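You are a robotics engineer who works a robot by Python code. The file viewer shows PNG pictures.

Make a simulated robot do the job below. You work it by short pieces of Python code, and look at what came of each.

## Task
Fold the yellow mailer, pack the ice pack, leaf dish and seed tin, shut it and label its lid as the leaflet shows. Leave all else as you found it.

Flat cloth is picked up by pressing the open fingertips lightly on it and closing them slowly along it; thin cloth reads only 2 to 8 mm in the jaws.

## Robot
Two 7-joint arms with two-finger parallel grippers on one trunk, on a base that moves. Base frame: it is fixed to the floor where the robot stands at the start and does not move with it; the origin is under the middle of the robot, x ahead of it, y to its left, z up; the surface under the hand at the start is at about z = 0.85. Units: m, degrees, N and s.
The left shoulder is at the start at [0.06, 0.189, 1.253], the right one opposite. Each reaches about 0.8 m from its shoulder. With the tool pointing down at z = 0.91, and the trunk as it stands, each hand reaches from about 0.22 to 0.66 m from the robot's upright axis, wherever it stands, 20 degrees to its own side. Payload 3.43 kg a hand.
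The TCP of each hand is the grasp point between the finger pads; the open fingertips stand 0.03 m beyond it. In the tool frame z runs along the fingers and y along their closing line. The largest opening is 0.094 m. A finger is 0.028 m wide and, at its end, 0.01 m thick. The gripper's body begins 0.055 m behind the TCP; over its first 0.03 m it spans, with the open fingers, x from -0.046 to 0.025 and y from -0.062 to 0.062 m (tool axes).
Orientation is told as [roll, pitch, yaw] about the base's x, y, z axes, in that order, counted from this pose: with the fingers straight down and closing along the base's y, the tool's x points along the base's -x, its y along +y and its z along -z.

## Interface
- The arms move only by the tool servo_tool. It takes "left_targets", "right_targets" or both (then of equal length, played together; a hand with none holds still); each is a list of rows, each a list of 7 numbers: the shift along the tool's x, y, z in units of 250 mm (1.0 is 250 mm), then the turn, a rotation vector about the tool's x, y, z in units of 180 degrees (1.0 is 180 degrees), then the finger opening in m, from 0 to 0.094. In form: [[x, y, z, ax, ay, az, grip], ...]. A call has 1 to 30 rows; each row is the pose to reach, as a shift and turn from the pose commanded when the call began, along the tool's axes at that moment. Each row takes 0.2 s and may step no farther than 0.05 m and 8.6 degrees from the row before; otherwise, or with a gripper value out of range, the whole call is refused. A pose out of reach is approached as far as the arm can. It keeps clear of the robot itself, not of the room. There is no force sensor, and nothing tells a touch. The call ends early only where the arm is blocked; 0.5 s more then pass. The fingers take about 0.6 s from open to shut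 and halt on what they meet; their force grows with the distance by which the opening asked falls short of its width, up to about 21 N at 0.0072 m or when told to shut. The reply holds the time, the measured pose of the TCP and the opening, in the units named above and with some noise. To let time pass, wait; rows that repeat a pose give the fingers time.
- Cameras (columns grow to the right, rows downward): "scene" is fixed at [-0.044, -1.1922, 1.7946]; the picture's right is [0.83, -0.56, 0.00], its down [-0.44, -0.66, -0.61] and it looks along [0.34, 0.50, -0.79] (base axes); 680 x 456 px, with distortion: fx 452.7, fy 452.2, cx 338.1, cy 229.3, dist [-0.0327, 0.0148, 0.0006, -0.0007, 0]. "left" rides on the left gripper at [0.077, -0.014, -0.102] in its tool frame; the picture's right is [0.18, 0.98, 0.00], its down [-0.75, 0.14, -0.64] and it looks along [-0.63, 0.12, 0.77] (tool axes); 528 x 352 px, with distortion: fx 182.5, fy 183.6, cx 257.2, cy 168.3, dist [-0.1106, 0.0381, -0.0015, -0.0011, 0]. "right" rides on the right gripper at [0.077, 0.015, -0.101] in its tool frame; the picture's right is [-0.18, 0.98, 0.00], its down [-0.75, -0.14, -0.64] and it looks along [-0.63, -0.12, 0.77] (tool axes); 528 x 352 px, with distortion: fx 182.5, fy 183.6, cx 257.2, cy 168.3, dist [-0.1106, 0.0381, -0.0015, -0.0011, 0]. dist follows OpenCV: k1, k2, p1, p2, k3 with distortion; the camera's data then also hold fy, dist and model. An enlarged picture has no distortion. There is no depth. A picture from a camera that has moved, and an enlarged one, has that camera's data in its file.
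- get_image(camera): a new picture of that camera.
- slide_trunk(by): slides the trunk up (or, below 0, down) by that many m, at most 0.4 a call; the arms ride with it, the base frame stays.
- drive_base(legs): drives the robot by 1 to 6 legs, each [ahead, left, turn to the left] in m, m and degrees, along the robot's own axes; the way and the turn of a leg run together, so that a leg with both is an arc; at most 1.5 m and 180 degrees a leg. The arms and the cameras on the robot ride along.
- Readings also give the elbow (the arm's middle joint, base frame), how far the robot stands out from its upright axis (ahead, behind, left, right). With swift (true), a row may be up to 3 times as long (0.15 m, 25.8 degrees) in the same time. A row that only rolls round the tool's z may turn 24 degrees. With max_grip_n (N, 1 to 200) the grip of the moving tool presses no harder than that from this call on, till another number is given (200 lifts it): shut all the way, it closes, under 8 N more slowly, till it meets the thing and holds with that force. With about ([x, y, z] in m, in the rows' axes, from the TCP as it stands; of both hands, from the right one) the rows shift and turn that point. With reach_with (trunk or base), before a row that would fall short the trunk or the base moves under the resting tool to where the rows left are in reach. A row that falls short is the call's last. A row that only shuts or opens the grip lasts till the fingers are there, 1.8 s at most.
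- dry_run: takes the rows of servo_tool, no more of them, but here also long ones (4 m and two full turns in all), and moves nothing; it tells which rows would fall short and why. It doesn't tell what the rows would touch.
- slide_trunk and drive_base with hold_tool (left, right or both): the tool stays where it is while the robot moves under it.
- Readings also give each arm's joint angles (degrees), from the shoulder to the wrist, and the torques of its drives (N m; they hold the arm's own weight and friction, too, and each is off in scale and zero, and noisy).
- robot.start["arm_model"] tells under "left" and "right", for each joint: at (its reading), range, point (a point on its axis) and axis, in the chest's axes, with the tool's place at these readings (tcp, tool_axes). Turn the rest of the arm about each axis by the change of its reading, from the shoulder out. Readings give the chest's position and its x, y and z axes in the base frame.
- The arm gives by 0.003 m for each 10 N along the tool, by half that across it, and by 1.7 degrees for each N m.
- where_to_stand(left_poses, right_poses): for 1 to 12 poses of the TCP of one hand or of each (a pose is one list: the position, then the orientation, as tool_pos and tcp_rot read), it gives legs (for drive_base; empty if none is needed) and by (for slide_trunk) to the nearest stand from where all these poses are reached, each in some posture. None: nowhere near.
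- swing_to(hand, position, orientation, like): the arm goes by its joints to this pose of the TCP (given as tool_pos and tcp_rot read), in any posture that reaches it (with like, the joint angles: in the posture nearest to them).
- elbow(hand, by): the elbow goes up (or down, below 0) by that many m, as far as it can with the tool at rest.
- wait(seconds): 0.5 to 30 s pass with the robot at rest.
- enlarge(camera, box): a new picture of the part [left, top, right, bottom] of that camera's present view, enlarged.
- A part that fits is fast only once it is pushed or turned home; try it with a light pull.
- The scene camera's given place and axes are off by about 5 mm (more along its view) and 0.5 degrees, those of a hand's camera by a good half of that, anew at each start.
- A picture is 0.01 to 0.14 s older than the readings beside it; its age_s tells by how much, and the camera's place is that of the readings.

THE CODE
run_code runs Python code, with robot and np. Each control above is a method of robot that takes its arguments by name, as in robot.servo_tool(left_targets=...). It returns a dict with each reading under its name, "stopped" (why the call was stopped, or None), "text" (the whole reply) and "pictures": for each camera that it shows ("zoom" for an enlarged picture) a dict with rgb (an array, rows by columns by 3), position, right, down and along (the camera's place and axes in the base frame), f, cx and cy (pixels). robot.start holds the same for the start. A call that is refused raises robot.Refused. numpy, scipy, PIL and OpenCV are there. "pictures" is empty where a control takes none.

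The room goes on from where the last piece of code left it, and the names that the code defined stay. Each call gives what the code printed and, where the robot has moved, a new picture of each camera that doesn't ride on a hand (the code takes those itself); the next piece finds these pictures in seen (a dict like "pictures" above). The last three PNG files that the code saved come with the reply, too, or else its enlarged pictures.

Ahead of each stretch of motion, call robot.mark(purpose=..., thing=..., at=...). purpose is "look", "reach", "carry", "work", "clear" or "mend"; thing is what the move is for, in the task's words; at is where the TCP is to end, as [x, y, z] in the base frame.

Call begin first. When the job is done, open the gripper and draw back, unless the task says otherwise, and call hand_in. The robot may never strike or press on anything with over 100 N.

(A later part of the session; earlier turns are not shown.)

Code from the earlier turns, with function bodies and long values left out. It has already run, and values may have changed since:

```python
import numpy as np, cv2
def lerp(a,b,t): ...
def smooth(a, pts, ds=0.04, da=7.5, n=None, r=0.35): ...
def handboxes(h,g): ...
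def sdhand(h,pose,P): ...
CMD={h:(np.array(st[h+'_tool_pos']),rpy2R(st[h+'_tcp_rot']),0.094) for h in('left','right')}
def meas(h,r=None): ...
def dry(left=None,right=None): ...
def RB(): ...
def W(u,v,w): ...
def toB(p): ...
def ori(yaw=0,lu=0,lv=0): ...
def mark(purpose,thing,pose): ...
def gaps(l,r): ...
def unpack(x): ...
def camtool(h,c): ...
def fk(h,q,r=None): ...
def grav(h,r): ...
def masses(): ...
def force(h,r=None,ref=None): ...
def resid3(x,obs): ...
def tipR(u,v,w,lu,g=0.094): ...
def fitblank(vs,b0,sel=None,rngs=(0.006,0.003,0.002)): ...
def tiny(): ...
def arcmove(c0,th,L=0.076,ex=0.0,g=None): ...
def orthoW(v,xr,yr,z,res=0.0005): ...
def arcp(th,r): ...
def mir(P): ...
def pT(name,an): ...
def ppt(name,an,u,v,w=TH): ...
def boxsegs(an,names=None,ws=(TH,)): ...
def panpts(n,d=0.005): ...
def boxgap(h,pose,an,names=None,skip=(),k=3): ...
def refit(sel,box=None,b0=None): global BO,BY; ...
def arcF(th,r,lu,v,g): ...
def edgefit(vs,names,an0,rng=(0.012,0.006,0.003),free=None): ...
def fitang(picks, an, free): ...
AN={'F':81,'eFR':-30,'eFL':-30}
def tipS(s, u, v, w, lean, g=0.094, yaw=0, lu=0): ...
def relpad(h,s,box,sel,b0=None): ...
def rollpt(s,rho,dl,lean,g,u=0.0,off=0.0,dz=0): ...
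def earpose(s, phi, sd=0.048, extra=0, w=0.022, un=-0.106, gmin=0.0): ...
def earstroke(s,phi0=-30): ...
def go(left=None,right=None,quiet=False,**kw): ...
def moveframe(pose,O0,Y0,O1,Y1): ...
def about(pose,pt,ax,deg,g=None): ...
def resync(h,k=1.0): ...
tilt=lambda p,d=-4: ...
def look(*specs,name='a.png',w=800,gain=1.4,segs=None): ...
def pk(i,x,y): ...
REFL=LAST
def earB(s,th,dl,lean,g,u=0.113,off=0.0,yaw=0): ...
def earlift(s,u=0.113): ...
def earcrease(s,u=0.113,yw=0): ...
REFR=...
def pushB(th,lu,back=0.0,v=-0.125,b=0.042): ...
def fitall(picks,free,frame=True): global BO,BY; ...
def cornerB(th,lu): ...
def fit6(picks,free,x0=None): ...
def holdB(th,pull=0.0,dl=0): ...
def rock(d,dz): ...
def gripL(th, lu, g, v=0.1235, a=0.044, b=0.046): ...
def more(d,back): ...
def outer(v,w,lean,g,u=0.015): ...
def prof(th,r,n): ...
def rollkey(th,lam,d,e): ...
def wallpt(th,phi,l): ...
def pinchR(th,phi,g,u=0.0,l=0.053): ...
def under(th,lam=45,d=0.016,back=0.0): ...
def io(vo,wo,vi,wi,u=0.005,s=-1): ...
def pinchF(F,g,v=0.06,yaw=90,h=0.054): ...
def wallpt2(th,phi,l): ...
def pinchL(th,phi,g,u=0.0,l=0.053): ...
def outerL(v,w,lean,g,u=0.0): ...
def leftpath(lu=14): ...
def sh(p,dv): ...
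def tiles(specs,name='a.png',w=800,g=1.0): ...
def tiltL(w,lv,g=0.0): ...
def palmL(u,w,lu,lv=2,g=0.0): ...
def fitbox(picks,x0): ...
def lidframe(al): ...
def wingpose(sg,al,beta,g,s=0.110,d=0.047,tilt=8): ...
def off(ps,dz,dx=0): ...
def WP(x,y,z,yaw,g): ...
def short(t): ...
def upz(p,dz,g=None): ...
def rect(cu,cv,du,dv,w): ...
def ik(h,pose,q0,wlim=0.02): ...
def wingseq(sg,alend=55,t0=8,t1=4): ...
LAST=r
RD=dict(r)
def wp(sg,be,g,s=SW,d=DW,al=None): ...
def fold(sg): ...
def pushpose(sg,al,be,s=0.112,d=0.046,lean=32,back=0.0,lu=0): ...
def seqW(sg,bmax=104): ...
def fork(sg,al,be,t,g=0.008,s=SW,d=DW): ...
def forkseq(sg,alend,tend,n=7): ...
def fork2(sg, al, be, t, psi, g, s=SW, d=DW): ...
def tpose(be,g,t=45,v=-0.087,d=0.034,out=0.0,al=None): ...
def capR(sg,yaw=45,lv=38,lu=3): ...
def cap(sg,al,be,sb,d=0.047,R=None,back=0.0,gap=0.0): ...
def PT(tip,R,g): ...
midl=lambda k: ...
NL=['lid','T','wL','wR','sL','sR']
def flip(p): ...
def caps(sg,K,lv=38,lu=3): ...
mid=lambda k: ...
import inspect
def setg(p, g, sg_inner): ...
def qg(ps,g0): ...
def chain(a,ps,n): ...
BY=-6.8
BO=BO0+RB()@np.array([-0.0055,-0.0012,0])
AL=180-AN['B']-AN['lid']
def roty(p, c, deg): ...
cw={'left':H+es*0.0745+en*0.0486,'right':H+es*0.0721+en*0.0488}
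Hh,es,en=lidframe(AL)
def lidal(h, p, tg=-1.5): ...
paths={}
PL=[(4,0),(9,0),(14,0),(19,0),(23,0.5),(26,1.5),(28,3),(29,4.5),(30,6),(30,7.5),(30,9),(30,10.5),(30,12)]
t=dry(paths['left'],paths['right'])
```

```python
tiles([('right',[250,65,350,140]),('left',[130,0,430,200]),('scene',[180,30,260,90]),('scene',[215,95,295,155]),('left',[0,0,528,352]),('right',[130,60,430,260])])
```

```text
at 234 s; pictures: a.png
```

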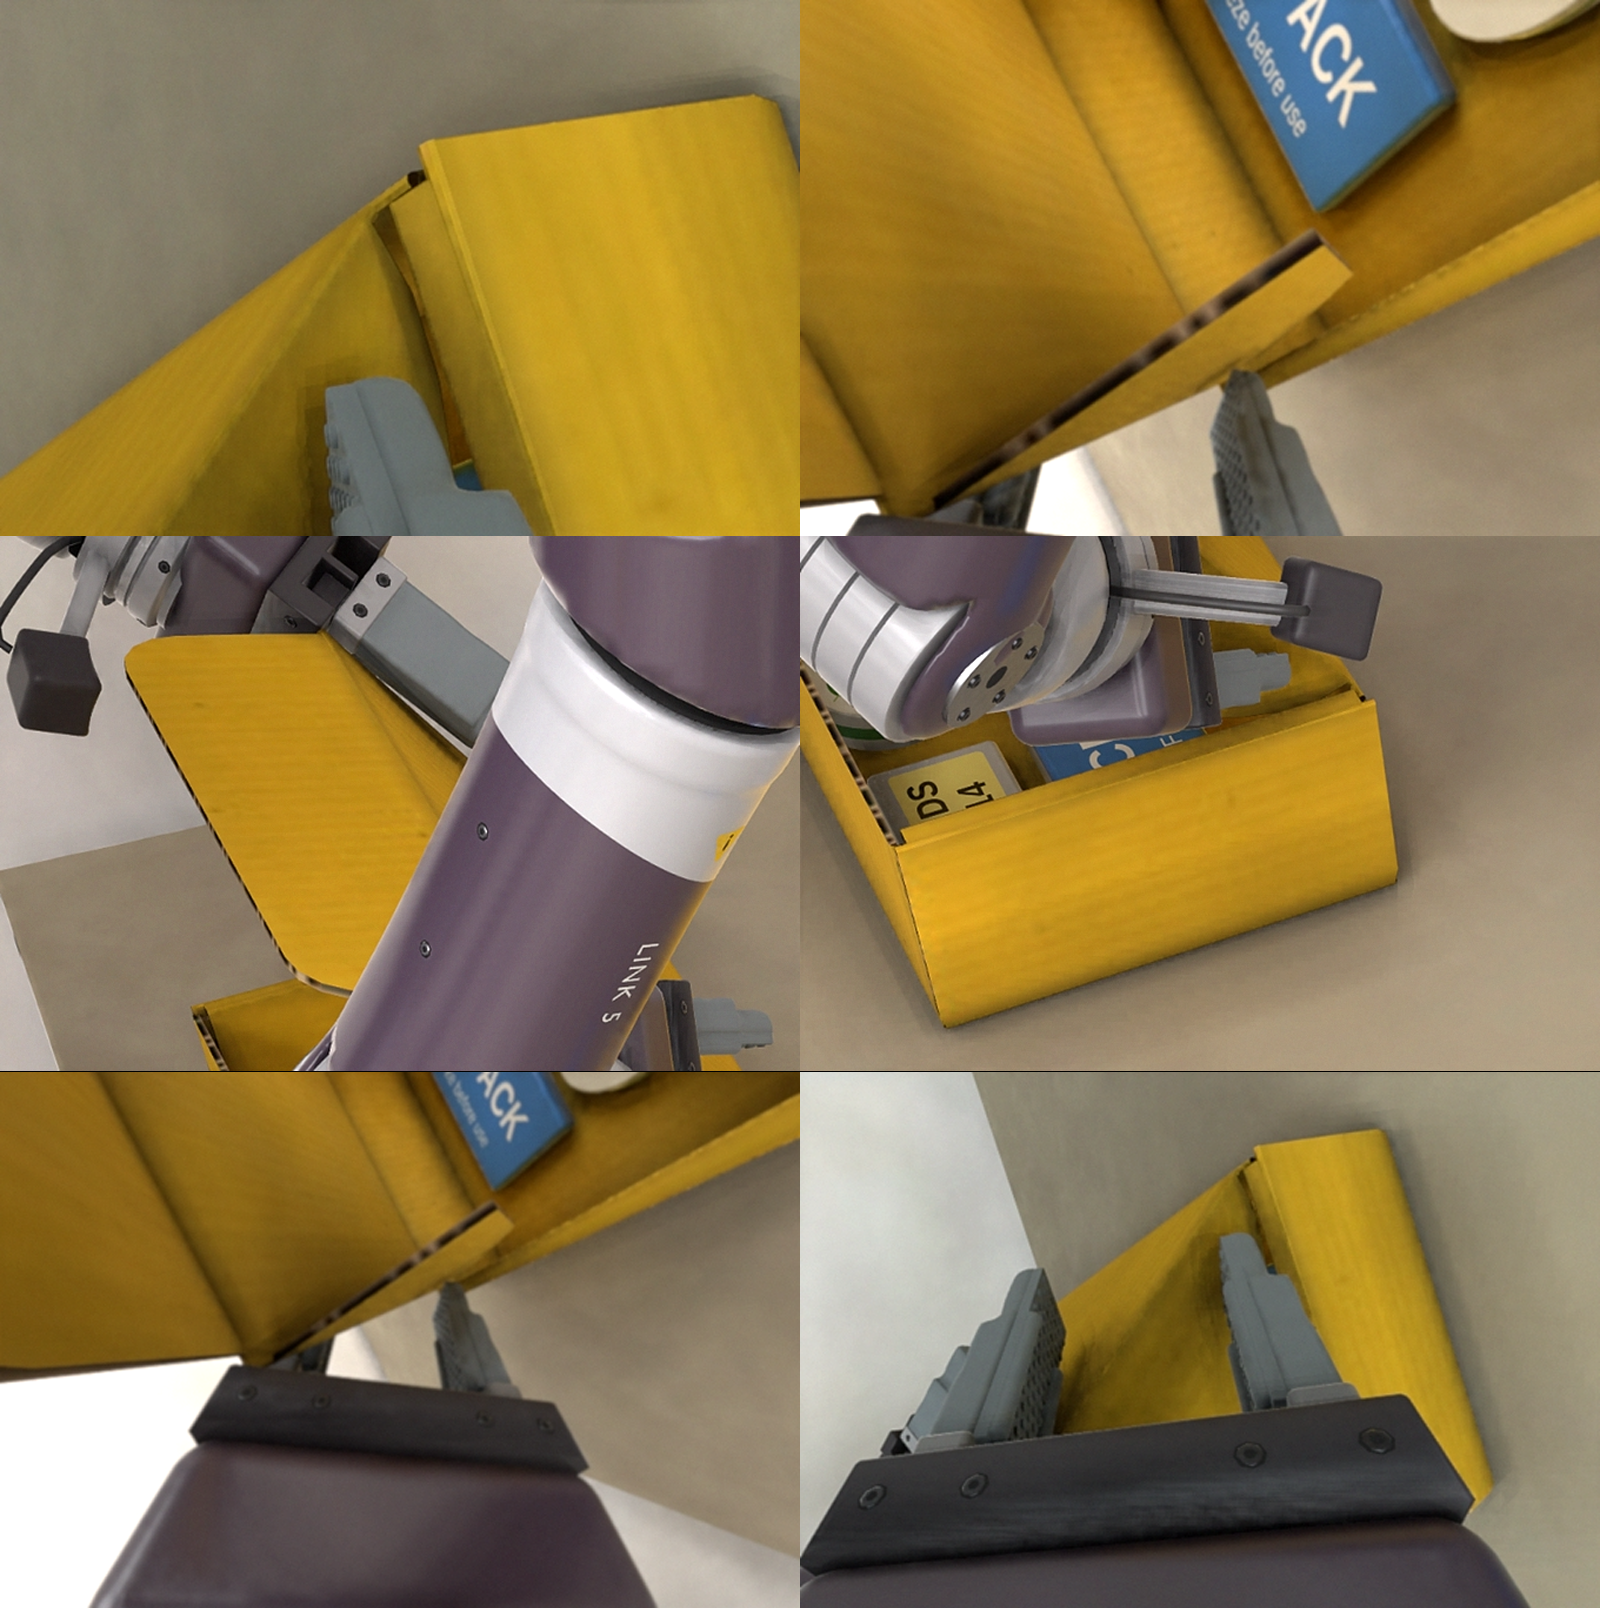

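```python
picks=[(*pk(3,945,1027),'oR',(-0.0825,-0.1246)),(*pk(3,1397,880),'oR',(0.0825,-0.1246)),(*pk(3,898,851),'oR',(-0.0825,-0.2028)),(*pk(3,1374,702),'oR',(0.0825,-0.2028)),
(*pk(2,193,1008),'oL',(-0.0825,0.2028)),(*pk(2,128,678),'T',(0.3883,0.088)),(*pk(2,283,960),'T',(0.3883,-0.088)),(*pk(2,322,633),'T',(0.3172,0.1097)),
(*pk(0,425,142),'oR',(0.0825,-0.2028)),(*pk(0,765,97),'oR',(0.0825,-0.1246)),
(*pk(1,1315,232),'wL',(0.287,0.182)),(*pk(1,1352,272),'wL',(0.23,0.182))]
BO2,BY2=BO.copy(),BY
fitall(picks,['lid','wL','T'],frame=True)
AL=180-AN['B']-AN['lid']; print('alpha',AL, RB().T@(BO-BO2))
def where(h,pose=None,al=None):
    p,R,g=pose or CMD[h]; H,es,en=lidframe(al or AL)
    for sy in(1,-1):
      for z in(0.03,-0.04):
        for x in(-0.013,0.013):
            q=toB(p+R@np.array([x,sy*g/2,z])); print('  ',h,sy,x,z,'s',round((q-H)@es,4),'d',round((q-H)@en,4),'uvw',q.round(4))
for h in('left','right'):
    print([boxgap(h,CMD[h],AN,[n],k=1) for n in ['lid','T','wL','wR','sR','sL']]); where(h)
look(('scene',[185,35,305,155]),('scene',[195,65,300,150]),('left',[130,0,430,200]),('right',[130,60,430,260]),segs=boxsegs(AN,['lid','T','wL','wR','F','oR','sL','sR']))
```

```text
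frame [ 0.3328 -0.0617  0.8503] -6.72 {'lid': 38.6, 'wL': 90.4, 'T': 36.4} res mm [-0.6  1.   0.3 -0.  -0.9 -0.8 -0.4 -1.4 -0.7  3.4  1.7 -1.1  5.2  1.3
  2.7  8.  -3.   1.   0.4 -0.4  1.1  0.3 -6.4 -1.2]
alpha 54.4 [-0.03086081 -0.00395209  0.        ]
[[(0.0, 'lid', 'f-b')], [(5.1, 'T', 'body')], [(1.2, 'wL', 'f-b')], [(191.1, 'wR', 'f-t')], [(209.9, 'sR', 'f-t')], [(17.3, 'sL', 'f+t')]]
   left 1 -0.013 0.03 s 0.0467 d 0.0066 uvw [0.0534 0.1325 0.1121]
   left 1 0.013 0.03 s 0.0539 d 0.0264 uvw [0.0331 0.1173 0.1064]
   left 1 -0.013 -0.04 s 0.1039 d 0.016 uvw [0.0125 0.1718 0.153 ]
   left 1 0.013 -0.04 s 0.111 d 0.0359 uvw [-0.0078  0.1566  0.1473]
   left -1 -0.013 0.03 s 0.0757 d -0.0295 uvw [0.0659 0.0992 0.1566]
   left -1 0.013 0.03 s 0.0829 d -0.0097 uvw [0.0456 0.0839 0.1509]
   left -1 -0.013 -0.04 s 0.1328 d -0.02 uvw [0.025  0.1385 0.1975]
   left -1 0.013 -0.04 s 0.14 d -0.0002 uvw [0.0047 0.1233 0.1918]
[[(-1.4, 'lid', 'f-b')], [(0.9, 'T', 'body')], [(181.8, 'wL', 'f-t')], [(-3.5, 'wR', 'f+t')], [(16.2, 'sR', 'f+t')], [(201.2, 'sL', 'f-t')]]
   right 1 -0.013 0.03 s 0.0522 d 0.0274 uvw [ 0.0334 -0.1063  0.1044]
   right 1 0.013 0.03 s 0.044 d 0.0074 uvw [ 0.0544 -0.1208  0.1094]
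   right 1 -0.013 -0.04 s 0.1067 d 0.0364 uvw [-0.0057 -0.1492  0.1435]
   right 1 0.013 -0.04 s 0.0986 d 0.0164 uvw [ 0.0153 -0.1637  0.1485]
   right -1 -0.013 0.03 s 0.0831 d -0.0084 uvw [ 0.0444 -0.0744  0.1503]
   right -1 0.013 0.03 s 0.075 d -0.0283 uvw [ 0.0654 -0.0889  0.1554]
   right -1 -0.013 -0.04 s 0.1377 d 0.0007 uvw [ 0.0053 -0.1173  0.1895]
   right -1 0.013 -0.04 s 0.1296 d -0.0193 uvw [ 0.0263 -0.1318  0.1945]
at 234 s; pictures: a.png
```

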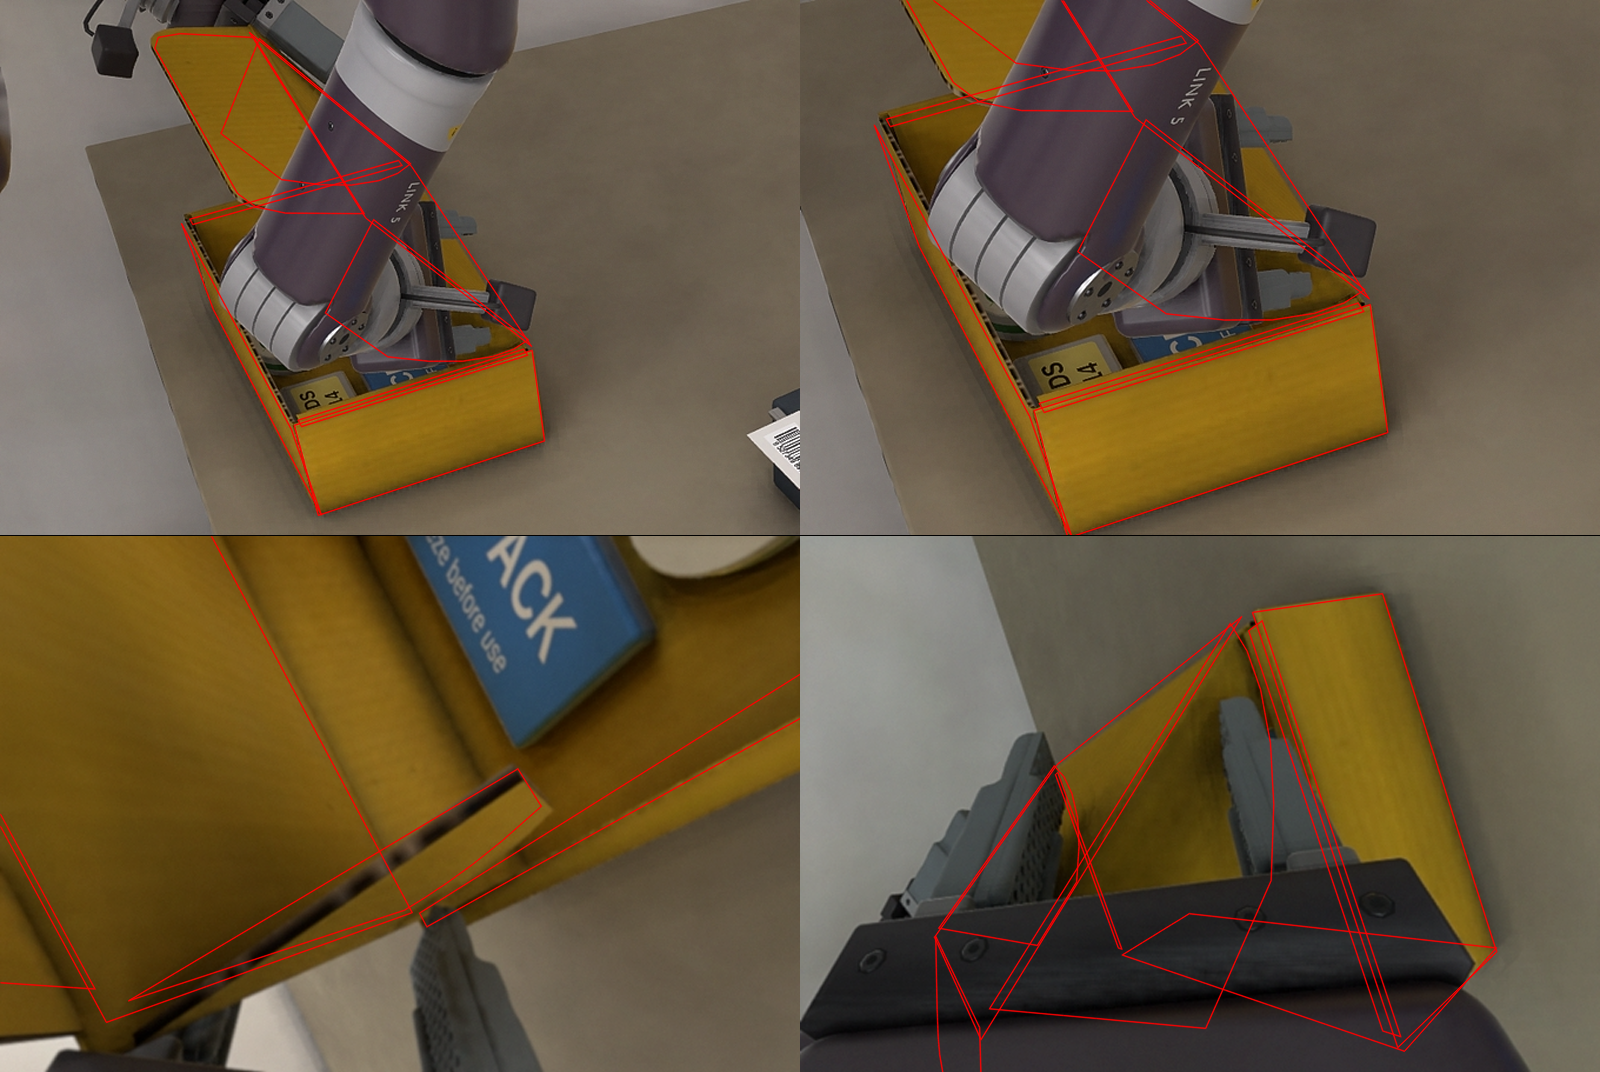

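```python
def intool(h,q,pose=None):
    p,R,g=pose or CMD[h]; return (R.T@(W(*q)-p)).round(4)
for h,sg in(('left',1),('right',-1)):
    for nm,pt in(('lid',(0.3172,sg*0.1155)),('lid',(0.3172,sg*0.10)),('T',(0.33,sg*0.1097)),('T',(0.35,sg*0.1097)),('T',(0.366,sg*0.1097)),('T',(0.382,sg*0.103)),('wL' if sg>0 else 'wR',(0.311,sg*0.1145)),('wL' if sg>0 else 'wR',(0.287,sg*0.182))):
        print(h,nm,pt,intool(h,ppt(nm,AN,*pt)))
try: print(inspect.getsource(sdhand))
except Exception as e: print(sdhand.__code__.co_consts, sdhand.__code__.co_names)
for k in('HB','HAND','HW','GB'):
    if k in globals(): print(k,globals()[k])
```

```text
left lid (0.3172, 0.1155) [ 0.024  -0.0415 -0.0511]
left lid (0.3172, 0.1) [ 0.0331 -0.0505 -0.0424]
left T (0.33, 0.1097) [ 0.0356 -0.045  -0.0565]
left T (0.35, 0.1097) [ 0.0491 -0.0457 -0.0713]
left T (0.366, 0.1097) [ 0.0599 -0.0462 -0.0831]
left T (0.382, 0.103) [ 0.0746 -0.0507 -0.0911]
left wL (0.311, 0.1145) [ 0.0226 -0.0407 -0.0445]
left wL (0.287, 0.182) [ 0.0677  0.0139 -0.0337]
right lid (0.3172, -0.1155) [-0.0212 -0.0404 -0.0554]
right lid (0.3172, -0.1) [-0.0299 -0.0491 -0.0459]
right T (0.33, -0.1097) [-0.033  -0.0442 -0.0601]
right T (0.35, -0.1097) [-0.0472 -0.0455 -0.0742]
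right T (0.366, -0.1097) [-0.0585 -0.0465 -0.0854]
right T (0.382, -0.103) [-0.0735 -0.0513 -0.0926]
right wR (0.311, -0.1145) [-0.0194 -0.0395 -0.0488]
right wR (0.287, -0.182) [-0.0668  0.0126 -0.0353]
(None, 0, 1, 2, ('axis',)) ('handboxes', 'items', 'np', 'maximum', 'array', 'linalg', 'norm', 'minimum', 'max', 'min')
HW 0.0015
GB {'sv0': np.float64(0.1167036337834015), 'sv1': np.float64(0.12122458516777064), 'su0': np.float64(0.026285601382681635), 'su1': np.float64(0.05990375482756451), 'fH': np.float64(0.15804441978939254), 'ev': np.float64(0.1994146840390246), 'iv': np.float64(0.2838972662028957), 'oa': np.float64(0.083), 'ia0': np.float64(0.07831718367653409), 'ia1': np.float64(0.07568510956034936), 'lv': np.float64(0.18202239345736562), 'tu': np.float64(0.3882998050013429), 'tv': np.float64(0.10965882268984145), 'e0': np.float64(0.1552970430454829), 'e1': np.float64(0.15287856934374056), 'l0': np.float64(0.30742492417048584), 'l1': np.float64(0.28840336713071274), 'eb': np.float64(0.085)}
at 234 s; pictures: none, as the robot has not moved
```

```python
Hh,es,en=lidframe(AL)
for da in(4,8,10):
    l=[roty(CMD['left'],Hh,a) for a in np.linspace(0,da,5)[1:]]; r_=[roty(CMD['right'],Hh,a) for a in np.linspace(0,da,5)[1:]]
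    A=dict(AN); A['lid']+=da
    print(da,dry(l,r_),boxgap('left',l[-1],A,['sL','oL'],k=1),boxgap('right',r_[-1],A,['sR','oR'],k=1))
print(LAST['stands out'],LAST['robot x, y, heading'],LAST['chest position'],LAST['left_elbow'],LAST['right_elbow'])
print(handboxes(0.057))
```

```text
4 left hand would fall short: row 2, 3, 4 (row 2: joint 3, 6 at its end (1 is at the shoulder); short by 0.004 m and 2.0 degrees; another posture of the arm reaches the last pose; with reach_with the robot looks for a place from which the rows are in reach) [(13.4, 'sL', 'f+t')] [(12.6, 'sR', 'f+t')]
8 left hand would fall short: row 1, 2, 3, 4 (row 1: joint 3, 6 at its end (1 is at the shoulder); short by 0.004 m and 2.0 degrees; another posture of the arm reaches the last pose; with reach_with the robot looks for a place from which the rows are in reach) [(9.4, 'sL', 'f+t')] [(9.2, 'sR', 'f+t')]
10 left hand would fall short: row 1, 2, 3, 4 (row 1: joint 3, 6 at its end (1 is at the shoulder); short by 0.004 m and 3.0 degrees; another posture of the arm reaches the last pose; with reach_with the robot looks for a place from which the rows are in reach) [(7.4, 'sL', 'f+t')] [(7.5, 'sR', 'f+t')]
[0.411, 0.23, 0.254, 0.426] [-0.0023, -0.0011, 0.1] [0.0003, 0.0002, 1.3523] [0.2476, 0.1912, 1.3928] [0.32, -0.352, 1.3604]
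Traceback (most recent call last):
  File "code187", line 7, in <module>
    print(handboxes(0.057))
          ~~~~~~~~~^^^^^^^
TypeError: handboxes() missing 1 required positional argument: 'g'
at 234 s; pictures: scene
```

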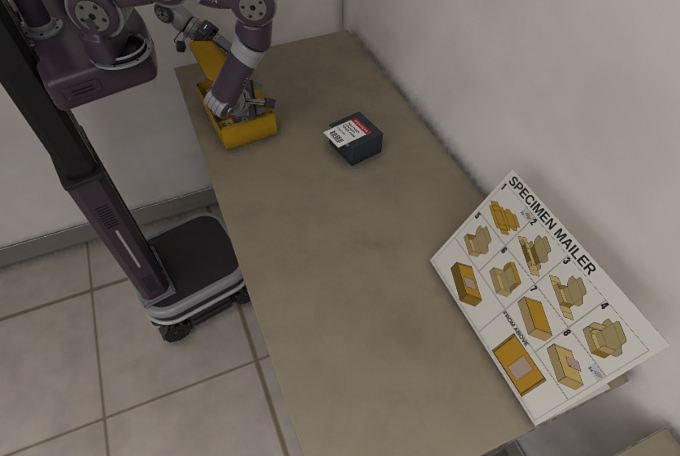

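```python
def sh(p,dx=0,dy=0,dz=0): return (p[0]+np.array([dx,dy,dz]),p[1],p[2])
for dx in(0.15,0.2,0.25):
    l=[sh(CMD['left'],a) for a in np.linspace(0,dx,9)[1:]]+[sh(roty(CMD['left'],Hh,a),dx) for a in(4,8,12,15)]
    r_=[sh(CMD['right'],a) for a in np.linspace(0,dx,9)[1:]]+[sh(roty(CMD['right'],Hh,a),dx) for a in(4,8,12,15)]
    print(dx,dry(l,r_))
    for h,ps in(('left',l),('right',r_)):
        q=np.array(LAST[h+'_joint angles'])
        for p in ps:
            o=ik(h,p,q); q=np.array(o[0])
        print('  ',h,[np.round(x,1) for x in o])
print(handboxes('left',0.057))
```

```text
0.15 every row is in reach
   left [array([   0.3,   48.6,   84.1,   31.5,  128. ,   55. , -103.5]), np.float64(0.0)]
   right [array([  20.3,   64.8,   42.6,   79.2,  -53.4,  -70.6, -121.1]), np.float64(0.0)]
0.2 every row is in reach
   left [array([  0.3,  57. ,  75.2,  23.7, 123. ,  50.2, -95. ]), np.float64(0.0)]
   right [array([  17.3,   71.7,   29.5,   78.4,  -52.6,  -66.6, -115.2]), np.float64(0.0)]
0.25 every row is in reach
   left [array([  0.3,  67.7,  59.1,  23.1, 118.3,  47.1, -88. ]), np.float64(0.0)]
   right [array([  15.1,   78.1,   19.9,   73.1,  -53.7,  -61.3, -107.7]), np.float64(0.0)]
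{'f+t': ([-0.014, 0.0285, 0.005], [0.014, 0.0385, 0.03]), 'f+b': ([-0.014, 0.0285, -0.055], [0.014, 0.0435, 0.005]), 'f-t': ([-0.014, -0.0385, 0.005], [0.014, -0.0285, 0.03]), 'f-b': ([-0.014, -0.0435, -0.055], [0.014, -0.0285, 0.005]), 'body': ([-0.025, -0.05, -0.072], [0.025, 0.05, -0.055]), 'body2': ([-0.028, -0.05, -0.105], [0.028, 0.05, -0.072]), 'motor': ([-0.047, -0.025, -0.115], [-0.02, 0.025, -0.06]), 'wrist': ([-0.038, -0.038, -0.165], [0.038, 0.038, -0.105]), 'j6': ([-0.042, -0.042, -0.245], [0.042, 0.042, -0.165]), 'cam': ([0.062, -0.036000000000000004, -0.135], [0.108, 0.004, -0.09]), 'stalk': ([0.03, -0.018000000000000002, -0.15], [0.08, 0.002, -0.11])}
at 234 s; pictures: scene
```

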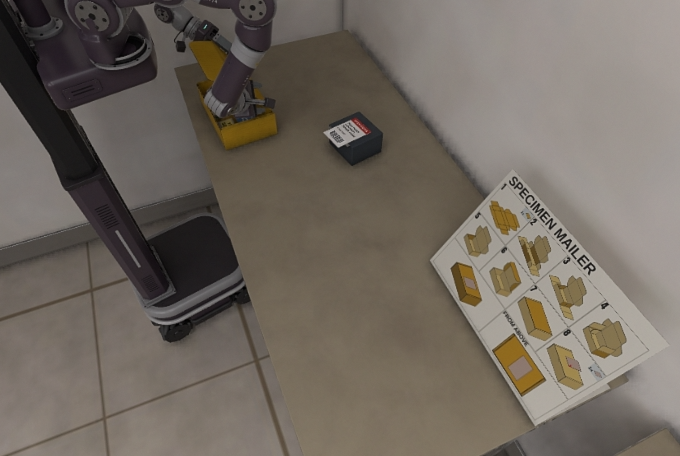

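```python
mark('work','lid of the yellow mailer',CMD['right'])
C0={h:CMD[h] for h in CMD}
r=robot.drive_base(legs=[[-0.2,0,0]],hold_tool='both')
print(r['text'])
LAST.update(r); RD.update(r) if isinstance(RD,dict) and 'left_tool_pos' in RD else print(RD.keys())
for h in CMD:
    m=meas(h); print(h,((m[0]-C0[h][0])*1000).round(1), np.degrees(np.arccos(np.clip((np.trace(m[1].T@C0[h][1])-1)/2,-1,1))).round(2))
look(('scene',[185,35,305,155]),('scene',[195,65,300,150]),('left',[130,0,430,200]),('right',[130,60,430,260]),segs=boxsegs(AN,['lid','T','wL','wR','F','oR','sL','sR']))
```

```text
t: 238.7
left_tool_pos: [0.3789, 0.0589, 0.9999]
left_tcp_rot: [-52.9, -12.4, 30.0]
left_finger_gap: 0.0576
left_joint angles: [-0.2, 54.7, 58.5, 40.8, 108.3, 41.1, -74.8]
left_joint torques: [-1.12, -13.35, -8.78, -2.68, 0.22, 1.06, 0.11]
left_elbow: [0.1235, 0.1865, 1.3488]
right_tool_pos: [0.3489, -0.1822, 0.9958]
right_tcp_rot: [-55.2, 11.4, 138.6]
right_finger_gap: 0.0572
right_joint angles: [16.1, 75.6, 7.1, 92.4, -59.8, -53.6, -98.8]
right_joint torques: [-1.79, -15.11, -8.25, -1.92, -0.33, -1.6, 0.13]
right_elbow: [0.1641, -0.2736, 1.3794]
trunk travel left (down, up): [-0.925, 0.065]
robot x, y, heading: [-0.2029, -0.0015, -0.1]
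stands out: [0.611, 0.23, 0.254, 0.353]
chest position: [-0.1979, 0.0003, 1.3519]
chest axes: [[1.0, -0.0001, -0.0019], [0.0001, 1.0, 0.0004], [0.0019, -0.0004, 1.0]]
left [-0.3  0.1  0.6] 0.37
right [-2.7 -1.5 -1.1] 0.26
at 239 s; pictures: scene, a.png
```

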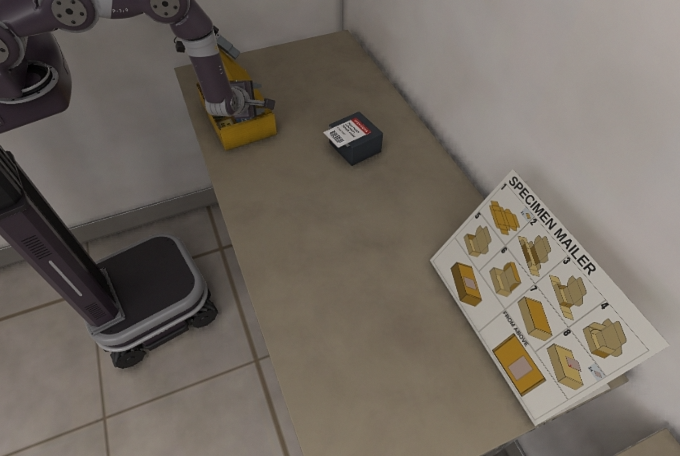

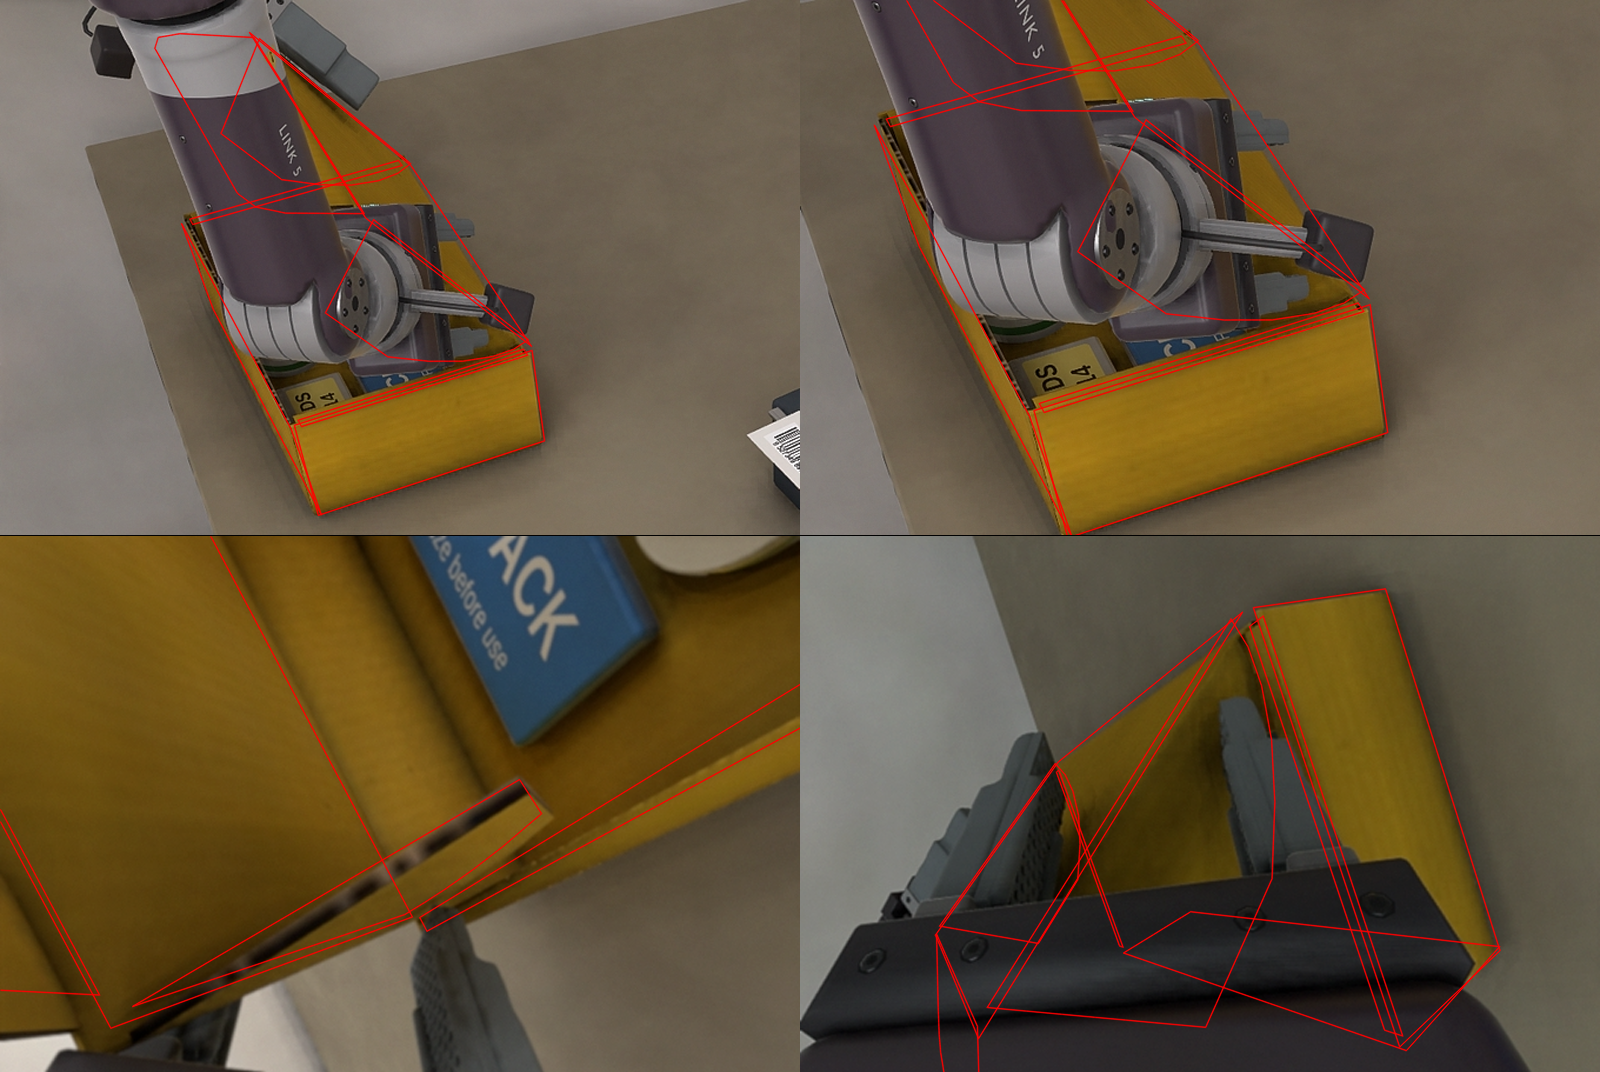

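```python
CMD['right']=sh(CMD['right'],-0.0018,0,-0.0012)
BO=BO+RB()@np.array([-0.001,0.001,0]); AN['lid']+=0.6; AL=180-AN['B']-AN['lid']
Hh,es,en=lidframe(AL)
l=[roty(CMD['left'],Hh,a) for a in np.linspace(0,12,8)[1:]]; r_=[roty(CMD['right'],Hh,a) for a in np.linspace(0,12,8)[1:]]
t=dry(l,r_); print(t)
if t.startswith('every'):
    mark('work','lid of the yellow mailer',l[-1])
    r=go(l,r_)
    AN['lid']+=12
    look(('scene',[185,35,305,155]),('scene',[195,65,300,150]),('left',[130,0,430,200]),('right',[130,60,430,260]),segs=boxsegs(AN,['lid','T','wL','wR','F','oR','sL','sR']))
```

```text
every row is in reach
t 240.5 stopped None
  left [0.3652 0.0614 0.9868] [-61.0, -22.3, 32.6] gap 0.0575 | meas-cmd mm [-0.5  1.   0.1] deg 0.2 
     q [0.6, 57.0, 68.4, 32.7, 122.4, 49.7, -94.5] tau [-1.47, -11.83, -7.97, -2.72, 0.08, 0.97, 0.11]
  right [ 0.3371 -0.1802  0.9821] [-62.6, 21.5, 136.7] gap 0.0572 | meas-cmd mm [ 0.  -1.  -0.9] deg 0.6 
     q [17.1, 79.5, 11.5, 90.8, -52.2, -65.8, -115.6] tau [-2.01, -13.41, -6.62, -1.24, -0.56, -1.37, 0.07]
at 240 s; pictures: scene, a.png
```

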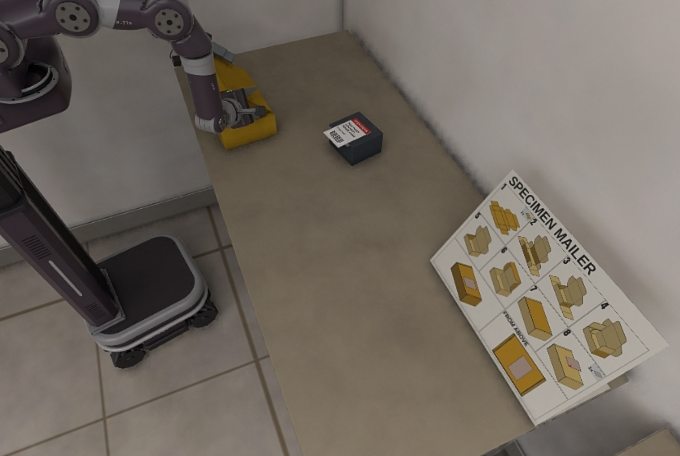

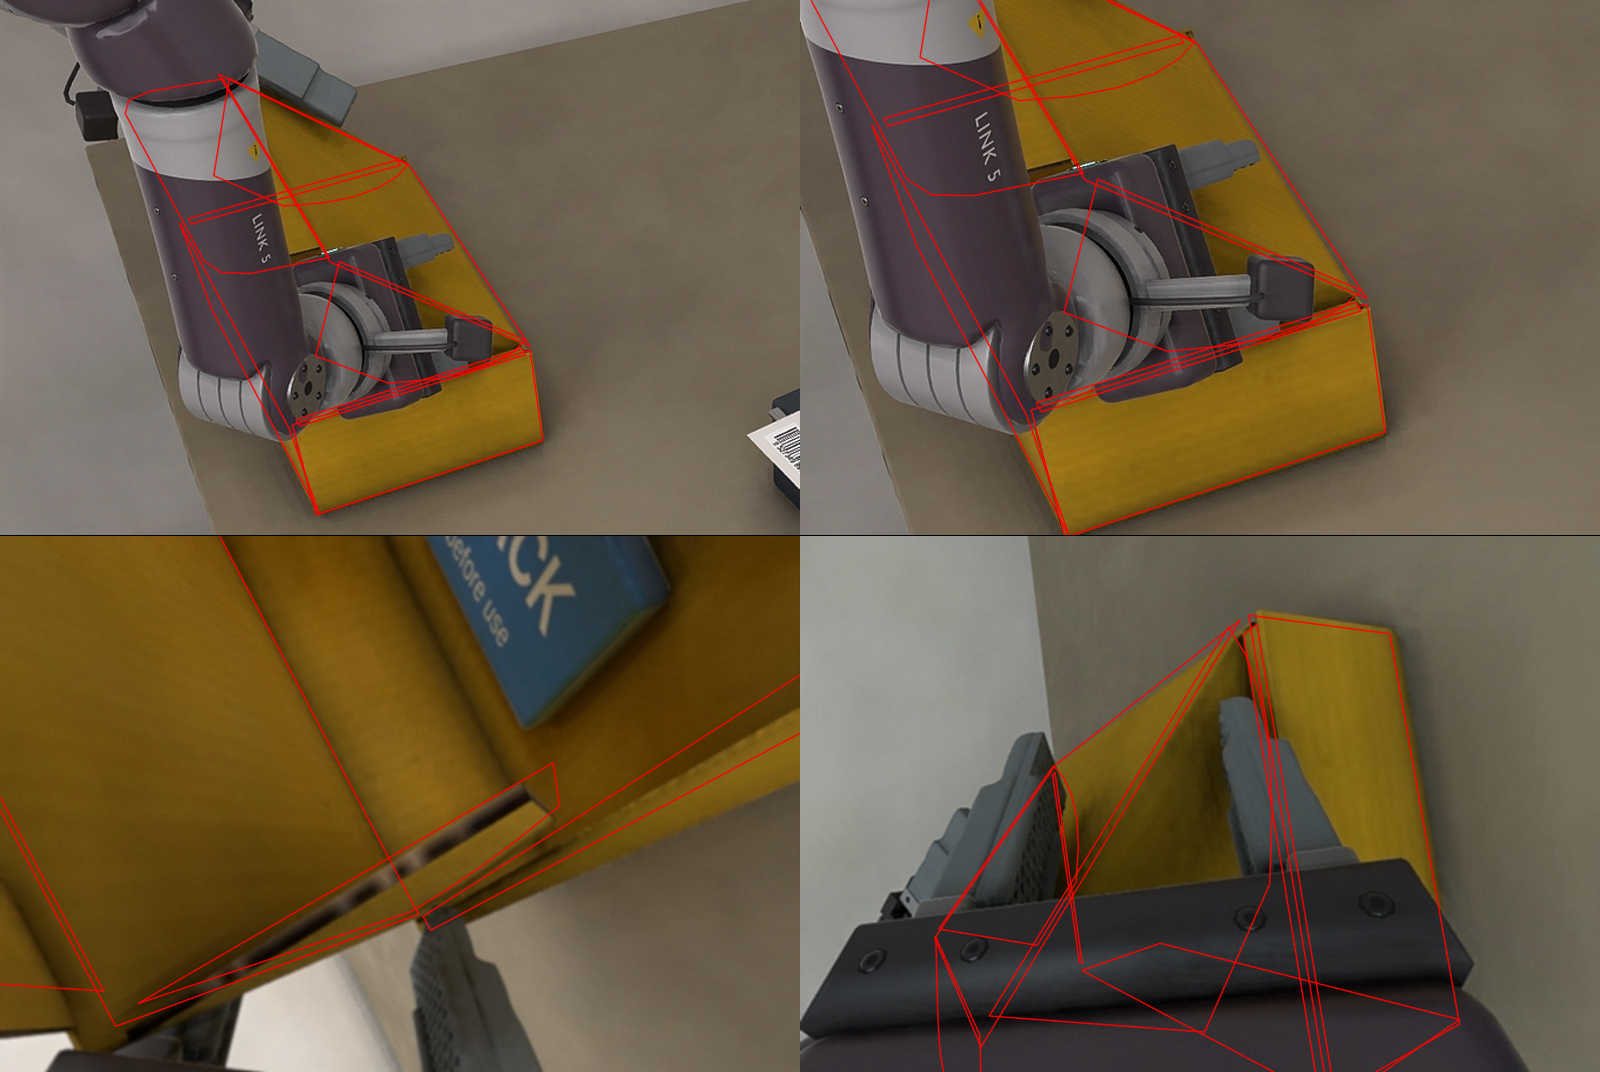

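```python
AL=180-AN['B']-AN['lid']; AN['wL']=AN['wR']=91; AN['T']=39
TC=[np.array([x,y,0.03]) for x in(-0.013,0.013) for y in(-0.0095,0.0095)]
def lidpush(al,s,v,R,press=0.0):
    H,es,en=lidframe(al); Rb=RB().T@R
    c=max((Rb@t for t in TC),key=lambda q:q@en)
    q=H+es*s+en*(press-0.0015)-c; q[1]=v-(Rb@np.array([0,0,0.03]))[1]
    return (W(*q),R,0.0)
def tpush(al,be,d,v,R,press=0.0):
    # d: place of the fingertip centre along the flap
    H,es,en=lidframe(al); b=np.radians(be); ed=es*np.cos(b)+en*np.sin(b); ni=-es*np.sin(b)+en*np.cos(b); Rb=RB().T@R
    c0=Rb@np.array([0,0,0.03]); m=max((Rb@t-c0)@ni for t in TC)
    q=H+es*0.1587+ed*d+ni*(press-0.0015-m); q[1]=v
    return (W(*(q-c0)),R,0.0)
def Rdir(z,x):
    z=np.array(z,float); z/=np.linalg.norm(z); x=np.array(x,float); x-=z*(x@z); x/=np.linalg.norm(x); return RB()@np.c_[x,np.cross(z,x),z]
RLp=ori(0,8,-18); RRp=Rdir([np.sin(np.radians(38)),0.12,-np.cos(np.radians(38))],[0,-1,0])
KT=[(41,39,0.054),(40,60,0.055),(37,80,0.057),(33,98,0.058),(29,108,0.058),(25,108,0.054),(21,104,0.044)]
VL_,VR_=0.05,-0.02
Hh,es,en=lidframe(AL); enW=RB()@en
def leave(h,a,b,g=None): p,R,g0=CMD[h]; return (p-R[:,2]*a-enW*b,R,g0 if g is None else g)
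pre=lidpush(AL,0.138,VL_,RLp,-0.03)
mid=lerp(leave('left',0.035,0.075,0.03),pre,0.35); mid=(mid[0]+np.array([0,0,0.02]),mid[1],0.015)
l=smooth(CMD['left'],[leave('left',0.018,0.008),leave('left',0.032,0.05,0.045),mid,pre],ds=0.03)+[lidpush(AL,0.138,VL_,RLp,-0.012),lidpush(AL,0.138,VL_,RLp,-0.003),lidpush(AL,0.138,VL_,RLp,0.002)]
print(len(l),dry(l))
for p in l: print(boxgap('left',p,AN,NL,k=2),gaps([p],[CMD['right']])[0].round(3))
L2=[lidpush(a,0.138,VL_,RLp) for a,b,d in KT]; R2=[tpush(a,b,d,VR_,RRp) for a,b,d in KT]
print(dry(l+L2+[lidpush(0,0.138,VL_,RLp)]), gaps(L2,R2))
for k,p in zip(KT,R2):
    A=dict(AN); A['lid']=180-A['B']-k[0]; A['T']=k[1]
    print(k,toB(p[0]+p[1][:,2]*0.03).round(3),'Ttip',ppt('T',A,0.3883,0).round(3),boxgap('right',p,A,['F','lid','T'],k=3))
print('F top',ppt('F',AN,-0.158,0))
pre2=tpush(41,39,0.054,VR_,RRp,-0.03)
mid2=lerp(leave('right',0.035,0.075,0.03),pre2,0.35); mid2=(mid2[0]+np.array([0,0,0.03]),mid2[1],0.015)
r_=smooth(CMD['right'],[leave('right',0.018,0.008),leave('right',0.032,0.05,0.045),mid2,pre2],ds=0.03)
print(len(r_),dry(None,r_+R2))
for p in r_: print(boxgap('right',p,AN,NL,k=2),gaps([l[-1]],[p])[0].round(3))
```

```text
13 every row is in reach
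[(7.8, 'lid', 'f-b'), (7.9, 'wL', 'f+t')] 0.154
[(13.9, 'lid', 'f+t'), (14.1, 'wL', 'f+t')] 0.167
[(28.6, 'lid', 'f+t'), (29.7, 'wL', 'f+t')] 0.171
[(41.2, 'lid', 'f+t'), (42.7, 'wL', 'f+t')] 0.168
[(48.8, 'lid', 'f+t'), (50.9, 'wL', 'f+t')] 0.162
[(47.6, 'lid', 'f+t'), (52.4, 'wL', 'f+t')] 0.154
[(42.4, 'lid', 'f+t'), (52.3, 'T', 'f+b')] 0.144
[(36.9, 'lid', 'f+t'), (46.4, 'T', 'f+t')] 0.136
[(31.7, 'lid', 'f+t'), (39.7, 'T', 'f+t')] 0.128
[(29.2, 'lid', 'f+t'), (36.3, 'T', 'f+t')] 0.123
[(11.2, 'lid', 'f+t'), (22.4, 'T', 'f-t')] 0.119
[(2.6, 'lid', 'f+t'), (15.5, 'T', 'f-t')] 0.117
[(-1.2, 'lid', 'f+t'), (11.7, 'T', 'f-t')] 0.116
every row is in reach (np.float64(0.0369), 'cam', 0)
(41, 39, 0.054) [-0.087 -0.02   0.193] Ttip [-0.105  0.     0.183] [(0.6, 'T', 'f+t'), (46.5, 'lid', 'f-t'), (108.1, 'F', 'f+t')]
(40, 60, 0.055) [-0.089 -0.02   0.167] Ttip [-0.102  0.     0.154] [(0.9, 'T', 'f+t'), (44.2, 'lid', 'f-t'), (82.3, 'F', 'f+t')]
(37, 80, 0.057) [-0.085 -0.02   0.137] Ttip [-0.092  0.     0.124] [(0.6, 'T', 'f-t'), (45.6, 'lid', 'f-t'), (52.8, 'F', 'f+t')]
(33, 98, 0.058) [-0.078 -0.02   0.115] Ttip [-0.076  0.     0.099] [(0.3, 'T', 'f-t'), (29.9, 'F', 'f+t'), (38.6, 'lid', 'f-b')]
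(29, 108, 0.058) [-0.073 -0.02   0.1  ] Ttip [-0.065  0.     0.085] [(0.9, 'T', 'f-t'), (15.7, 'F', 'f+t'), (33.1, 'lid', 'f-b')]
(25, 108, 0.054) [-0.074 -0.02   0.093] Ttip [-0.065  0.     0.074] [(1.3, 'T', 'f-t'), (8.9, 'F', 'f+t'), (28.3, 'lid', 'f-b')]
(21, 104, 0.044) [-0.077 -0.02   0.092] Ttip [-0.069  0.     0.064] [(1.3, 'T', 'f-t'), (7.5, 'F', 'f+t'), (21.3, 'lid', 'f-b')]
F top [-0.08514249  0.          0.07744982]
12 every row is in reach
[(1.3, 'wR', 'f+t'), (3.7, 'lid', 'f-b')] 0.121
[(5.4, 'lid', 'f+t'), (5.4, 'wR', 'f+t')] 0.13
[(17.2, 'lid', 'f+t'), (18.5, 'wR', 'f+t')] 0.133
[(21.6, 'lid', 'f+b'), (22.9, 'wR', 'f+b')] 0.124
[(29.1, 'lid', 'f+b'), (29.3, 'T', 'f+b')] 0.109
[(34.7, 'lid', 'f+t'), (34.9, 'T', 'f+t')] 0.097
[(31.6, 'lid', 'f+t'), (31.7, 'T', 'f+t')] 0.087
[(31.2, 'T', 'f+t'), (32.3, 'lid', 'f+t')] 0.077
[(30.8, 'T', 'f+t'), (35.2, 'lid', 'f+t')] 0.067
[(29.5, 'T', 'f+t'), (45.8, 'lid', 'f+t')] 0.061
[(27.9, 'T', 'f+t'), (57.0, 'lid', 'f-t')] 0.048
[(27.1, 'T', 'f+t'), (62.6, 'lid', 'f-t')] 0.042
at 240 s; pictures: scene
```

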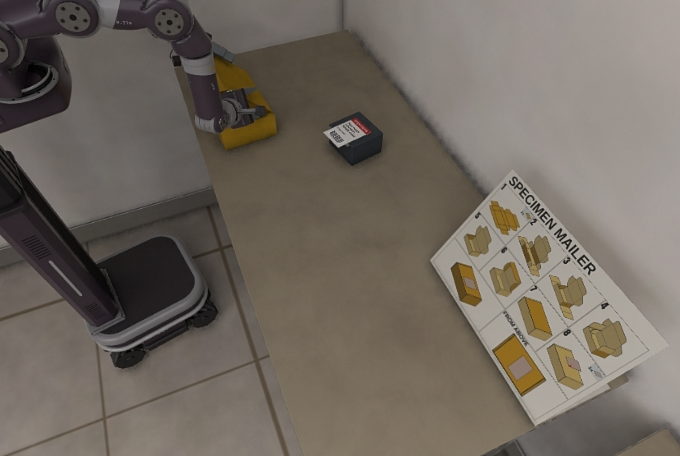

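```python
mark('reach','lid of the yellow mailer',l[-1])
r=go(l)
look(('scene',[185,35,305,155]),('scene',[195,65,300,150]),('left',None),('right',[130,60,430,260]),segs=boxsegs(AN,['lid','T','wL','wR','F','oR','sL','sR']))
```

```text
t 243.4 stopped None
  left [ 0.3313 -0.0028  1.0536] [-17.9, -8.0, -6.8] gap 0.0 | meas-cmd mm [ 1.1 -2.1  0.8] deg 0.1 
     q [-15.5, 50.0, 28.7, 67.0, 36.6, 28.5, -24.2] tau [0.22, -13.5, -9.04, -1.87, 0.17, 0.33, 0.08]
  right [ 0.3372 -0.1805  0.9829] [-62.7, 21.1, 136.6] gap 0.0566 | meas-cmd mm [ 0.1 -1.3 -0.1] deg 0.2 
     q [17.0, 79.6, 11.5, 90.7, -52.4, -65.9, -115.2] tau [-0.03, -14.56, -7.73, -1.51, -0.13, -1.36, 0.0]
at 243 s; pictures: scene, a.png
```

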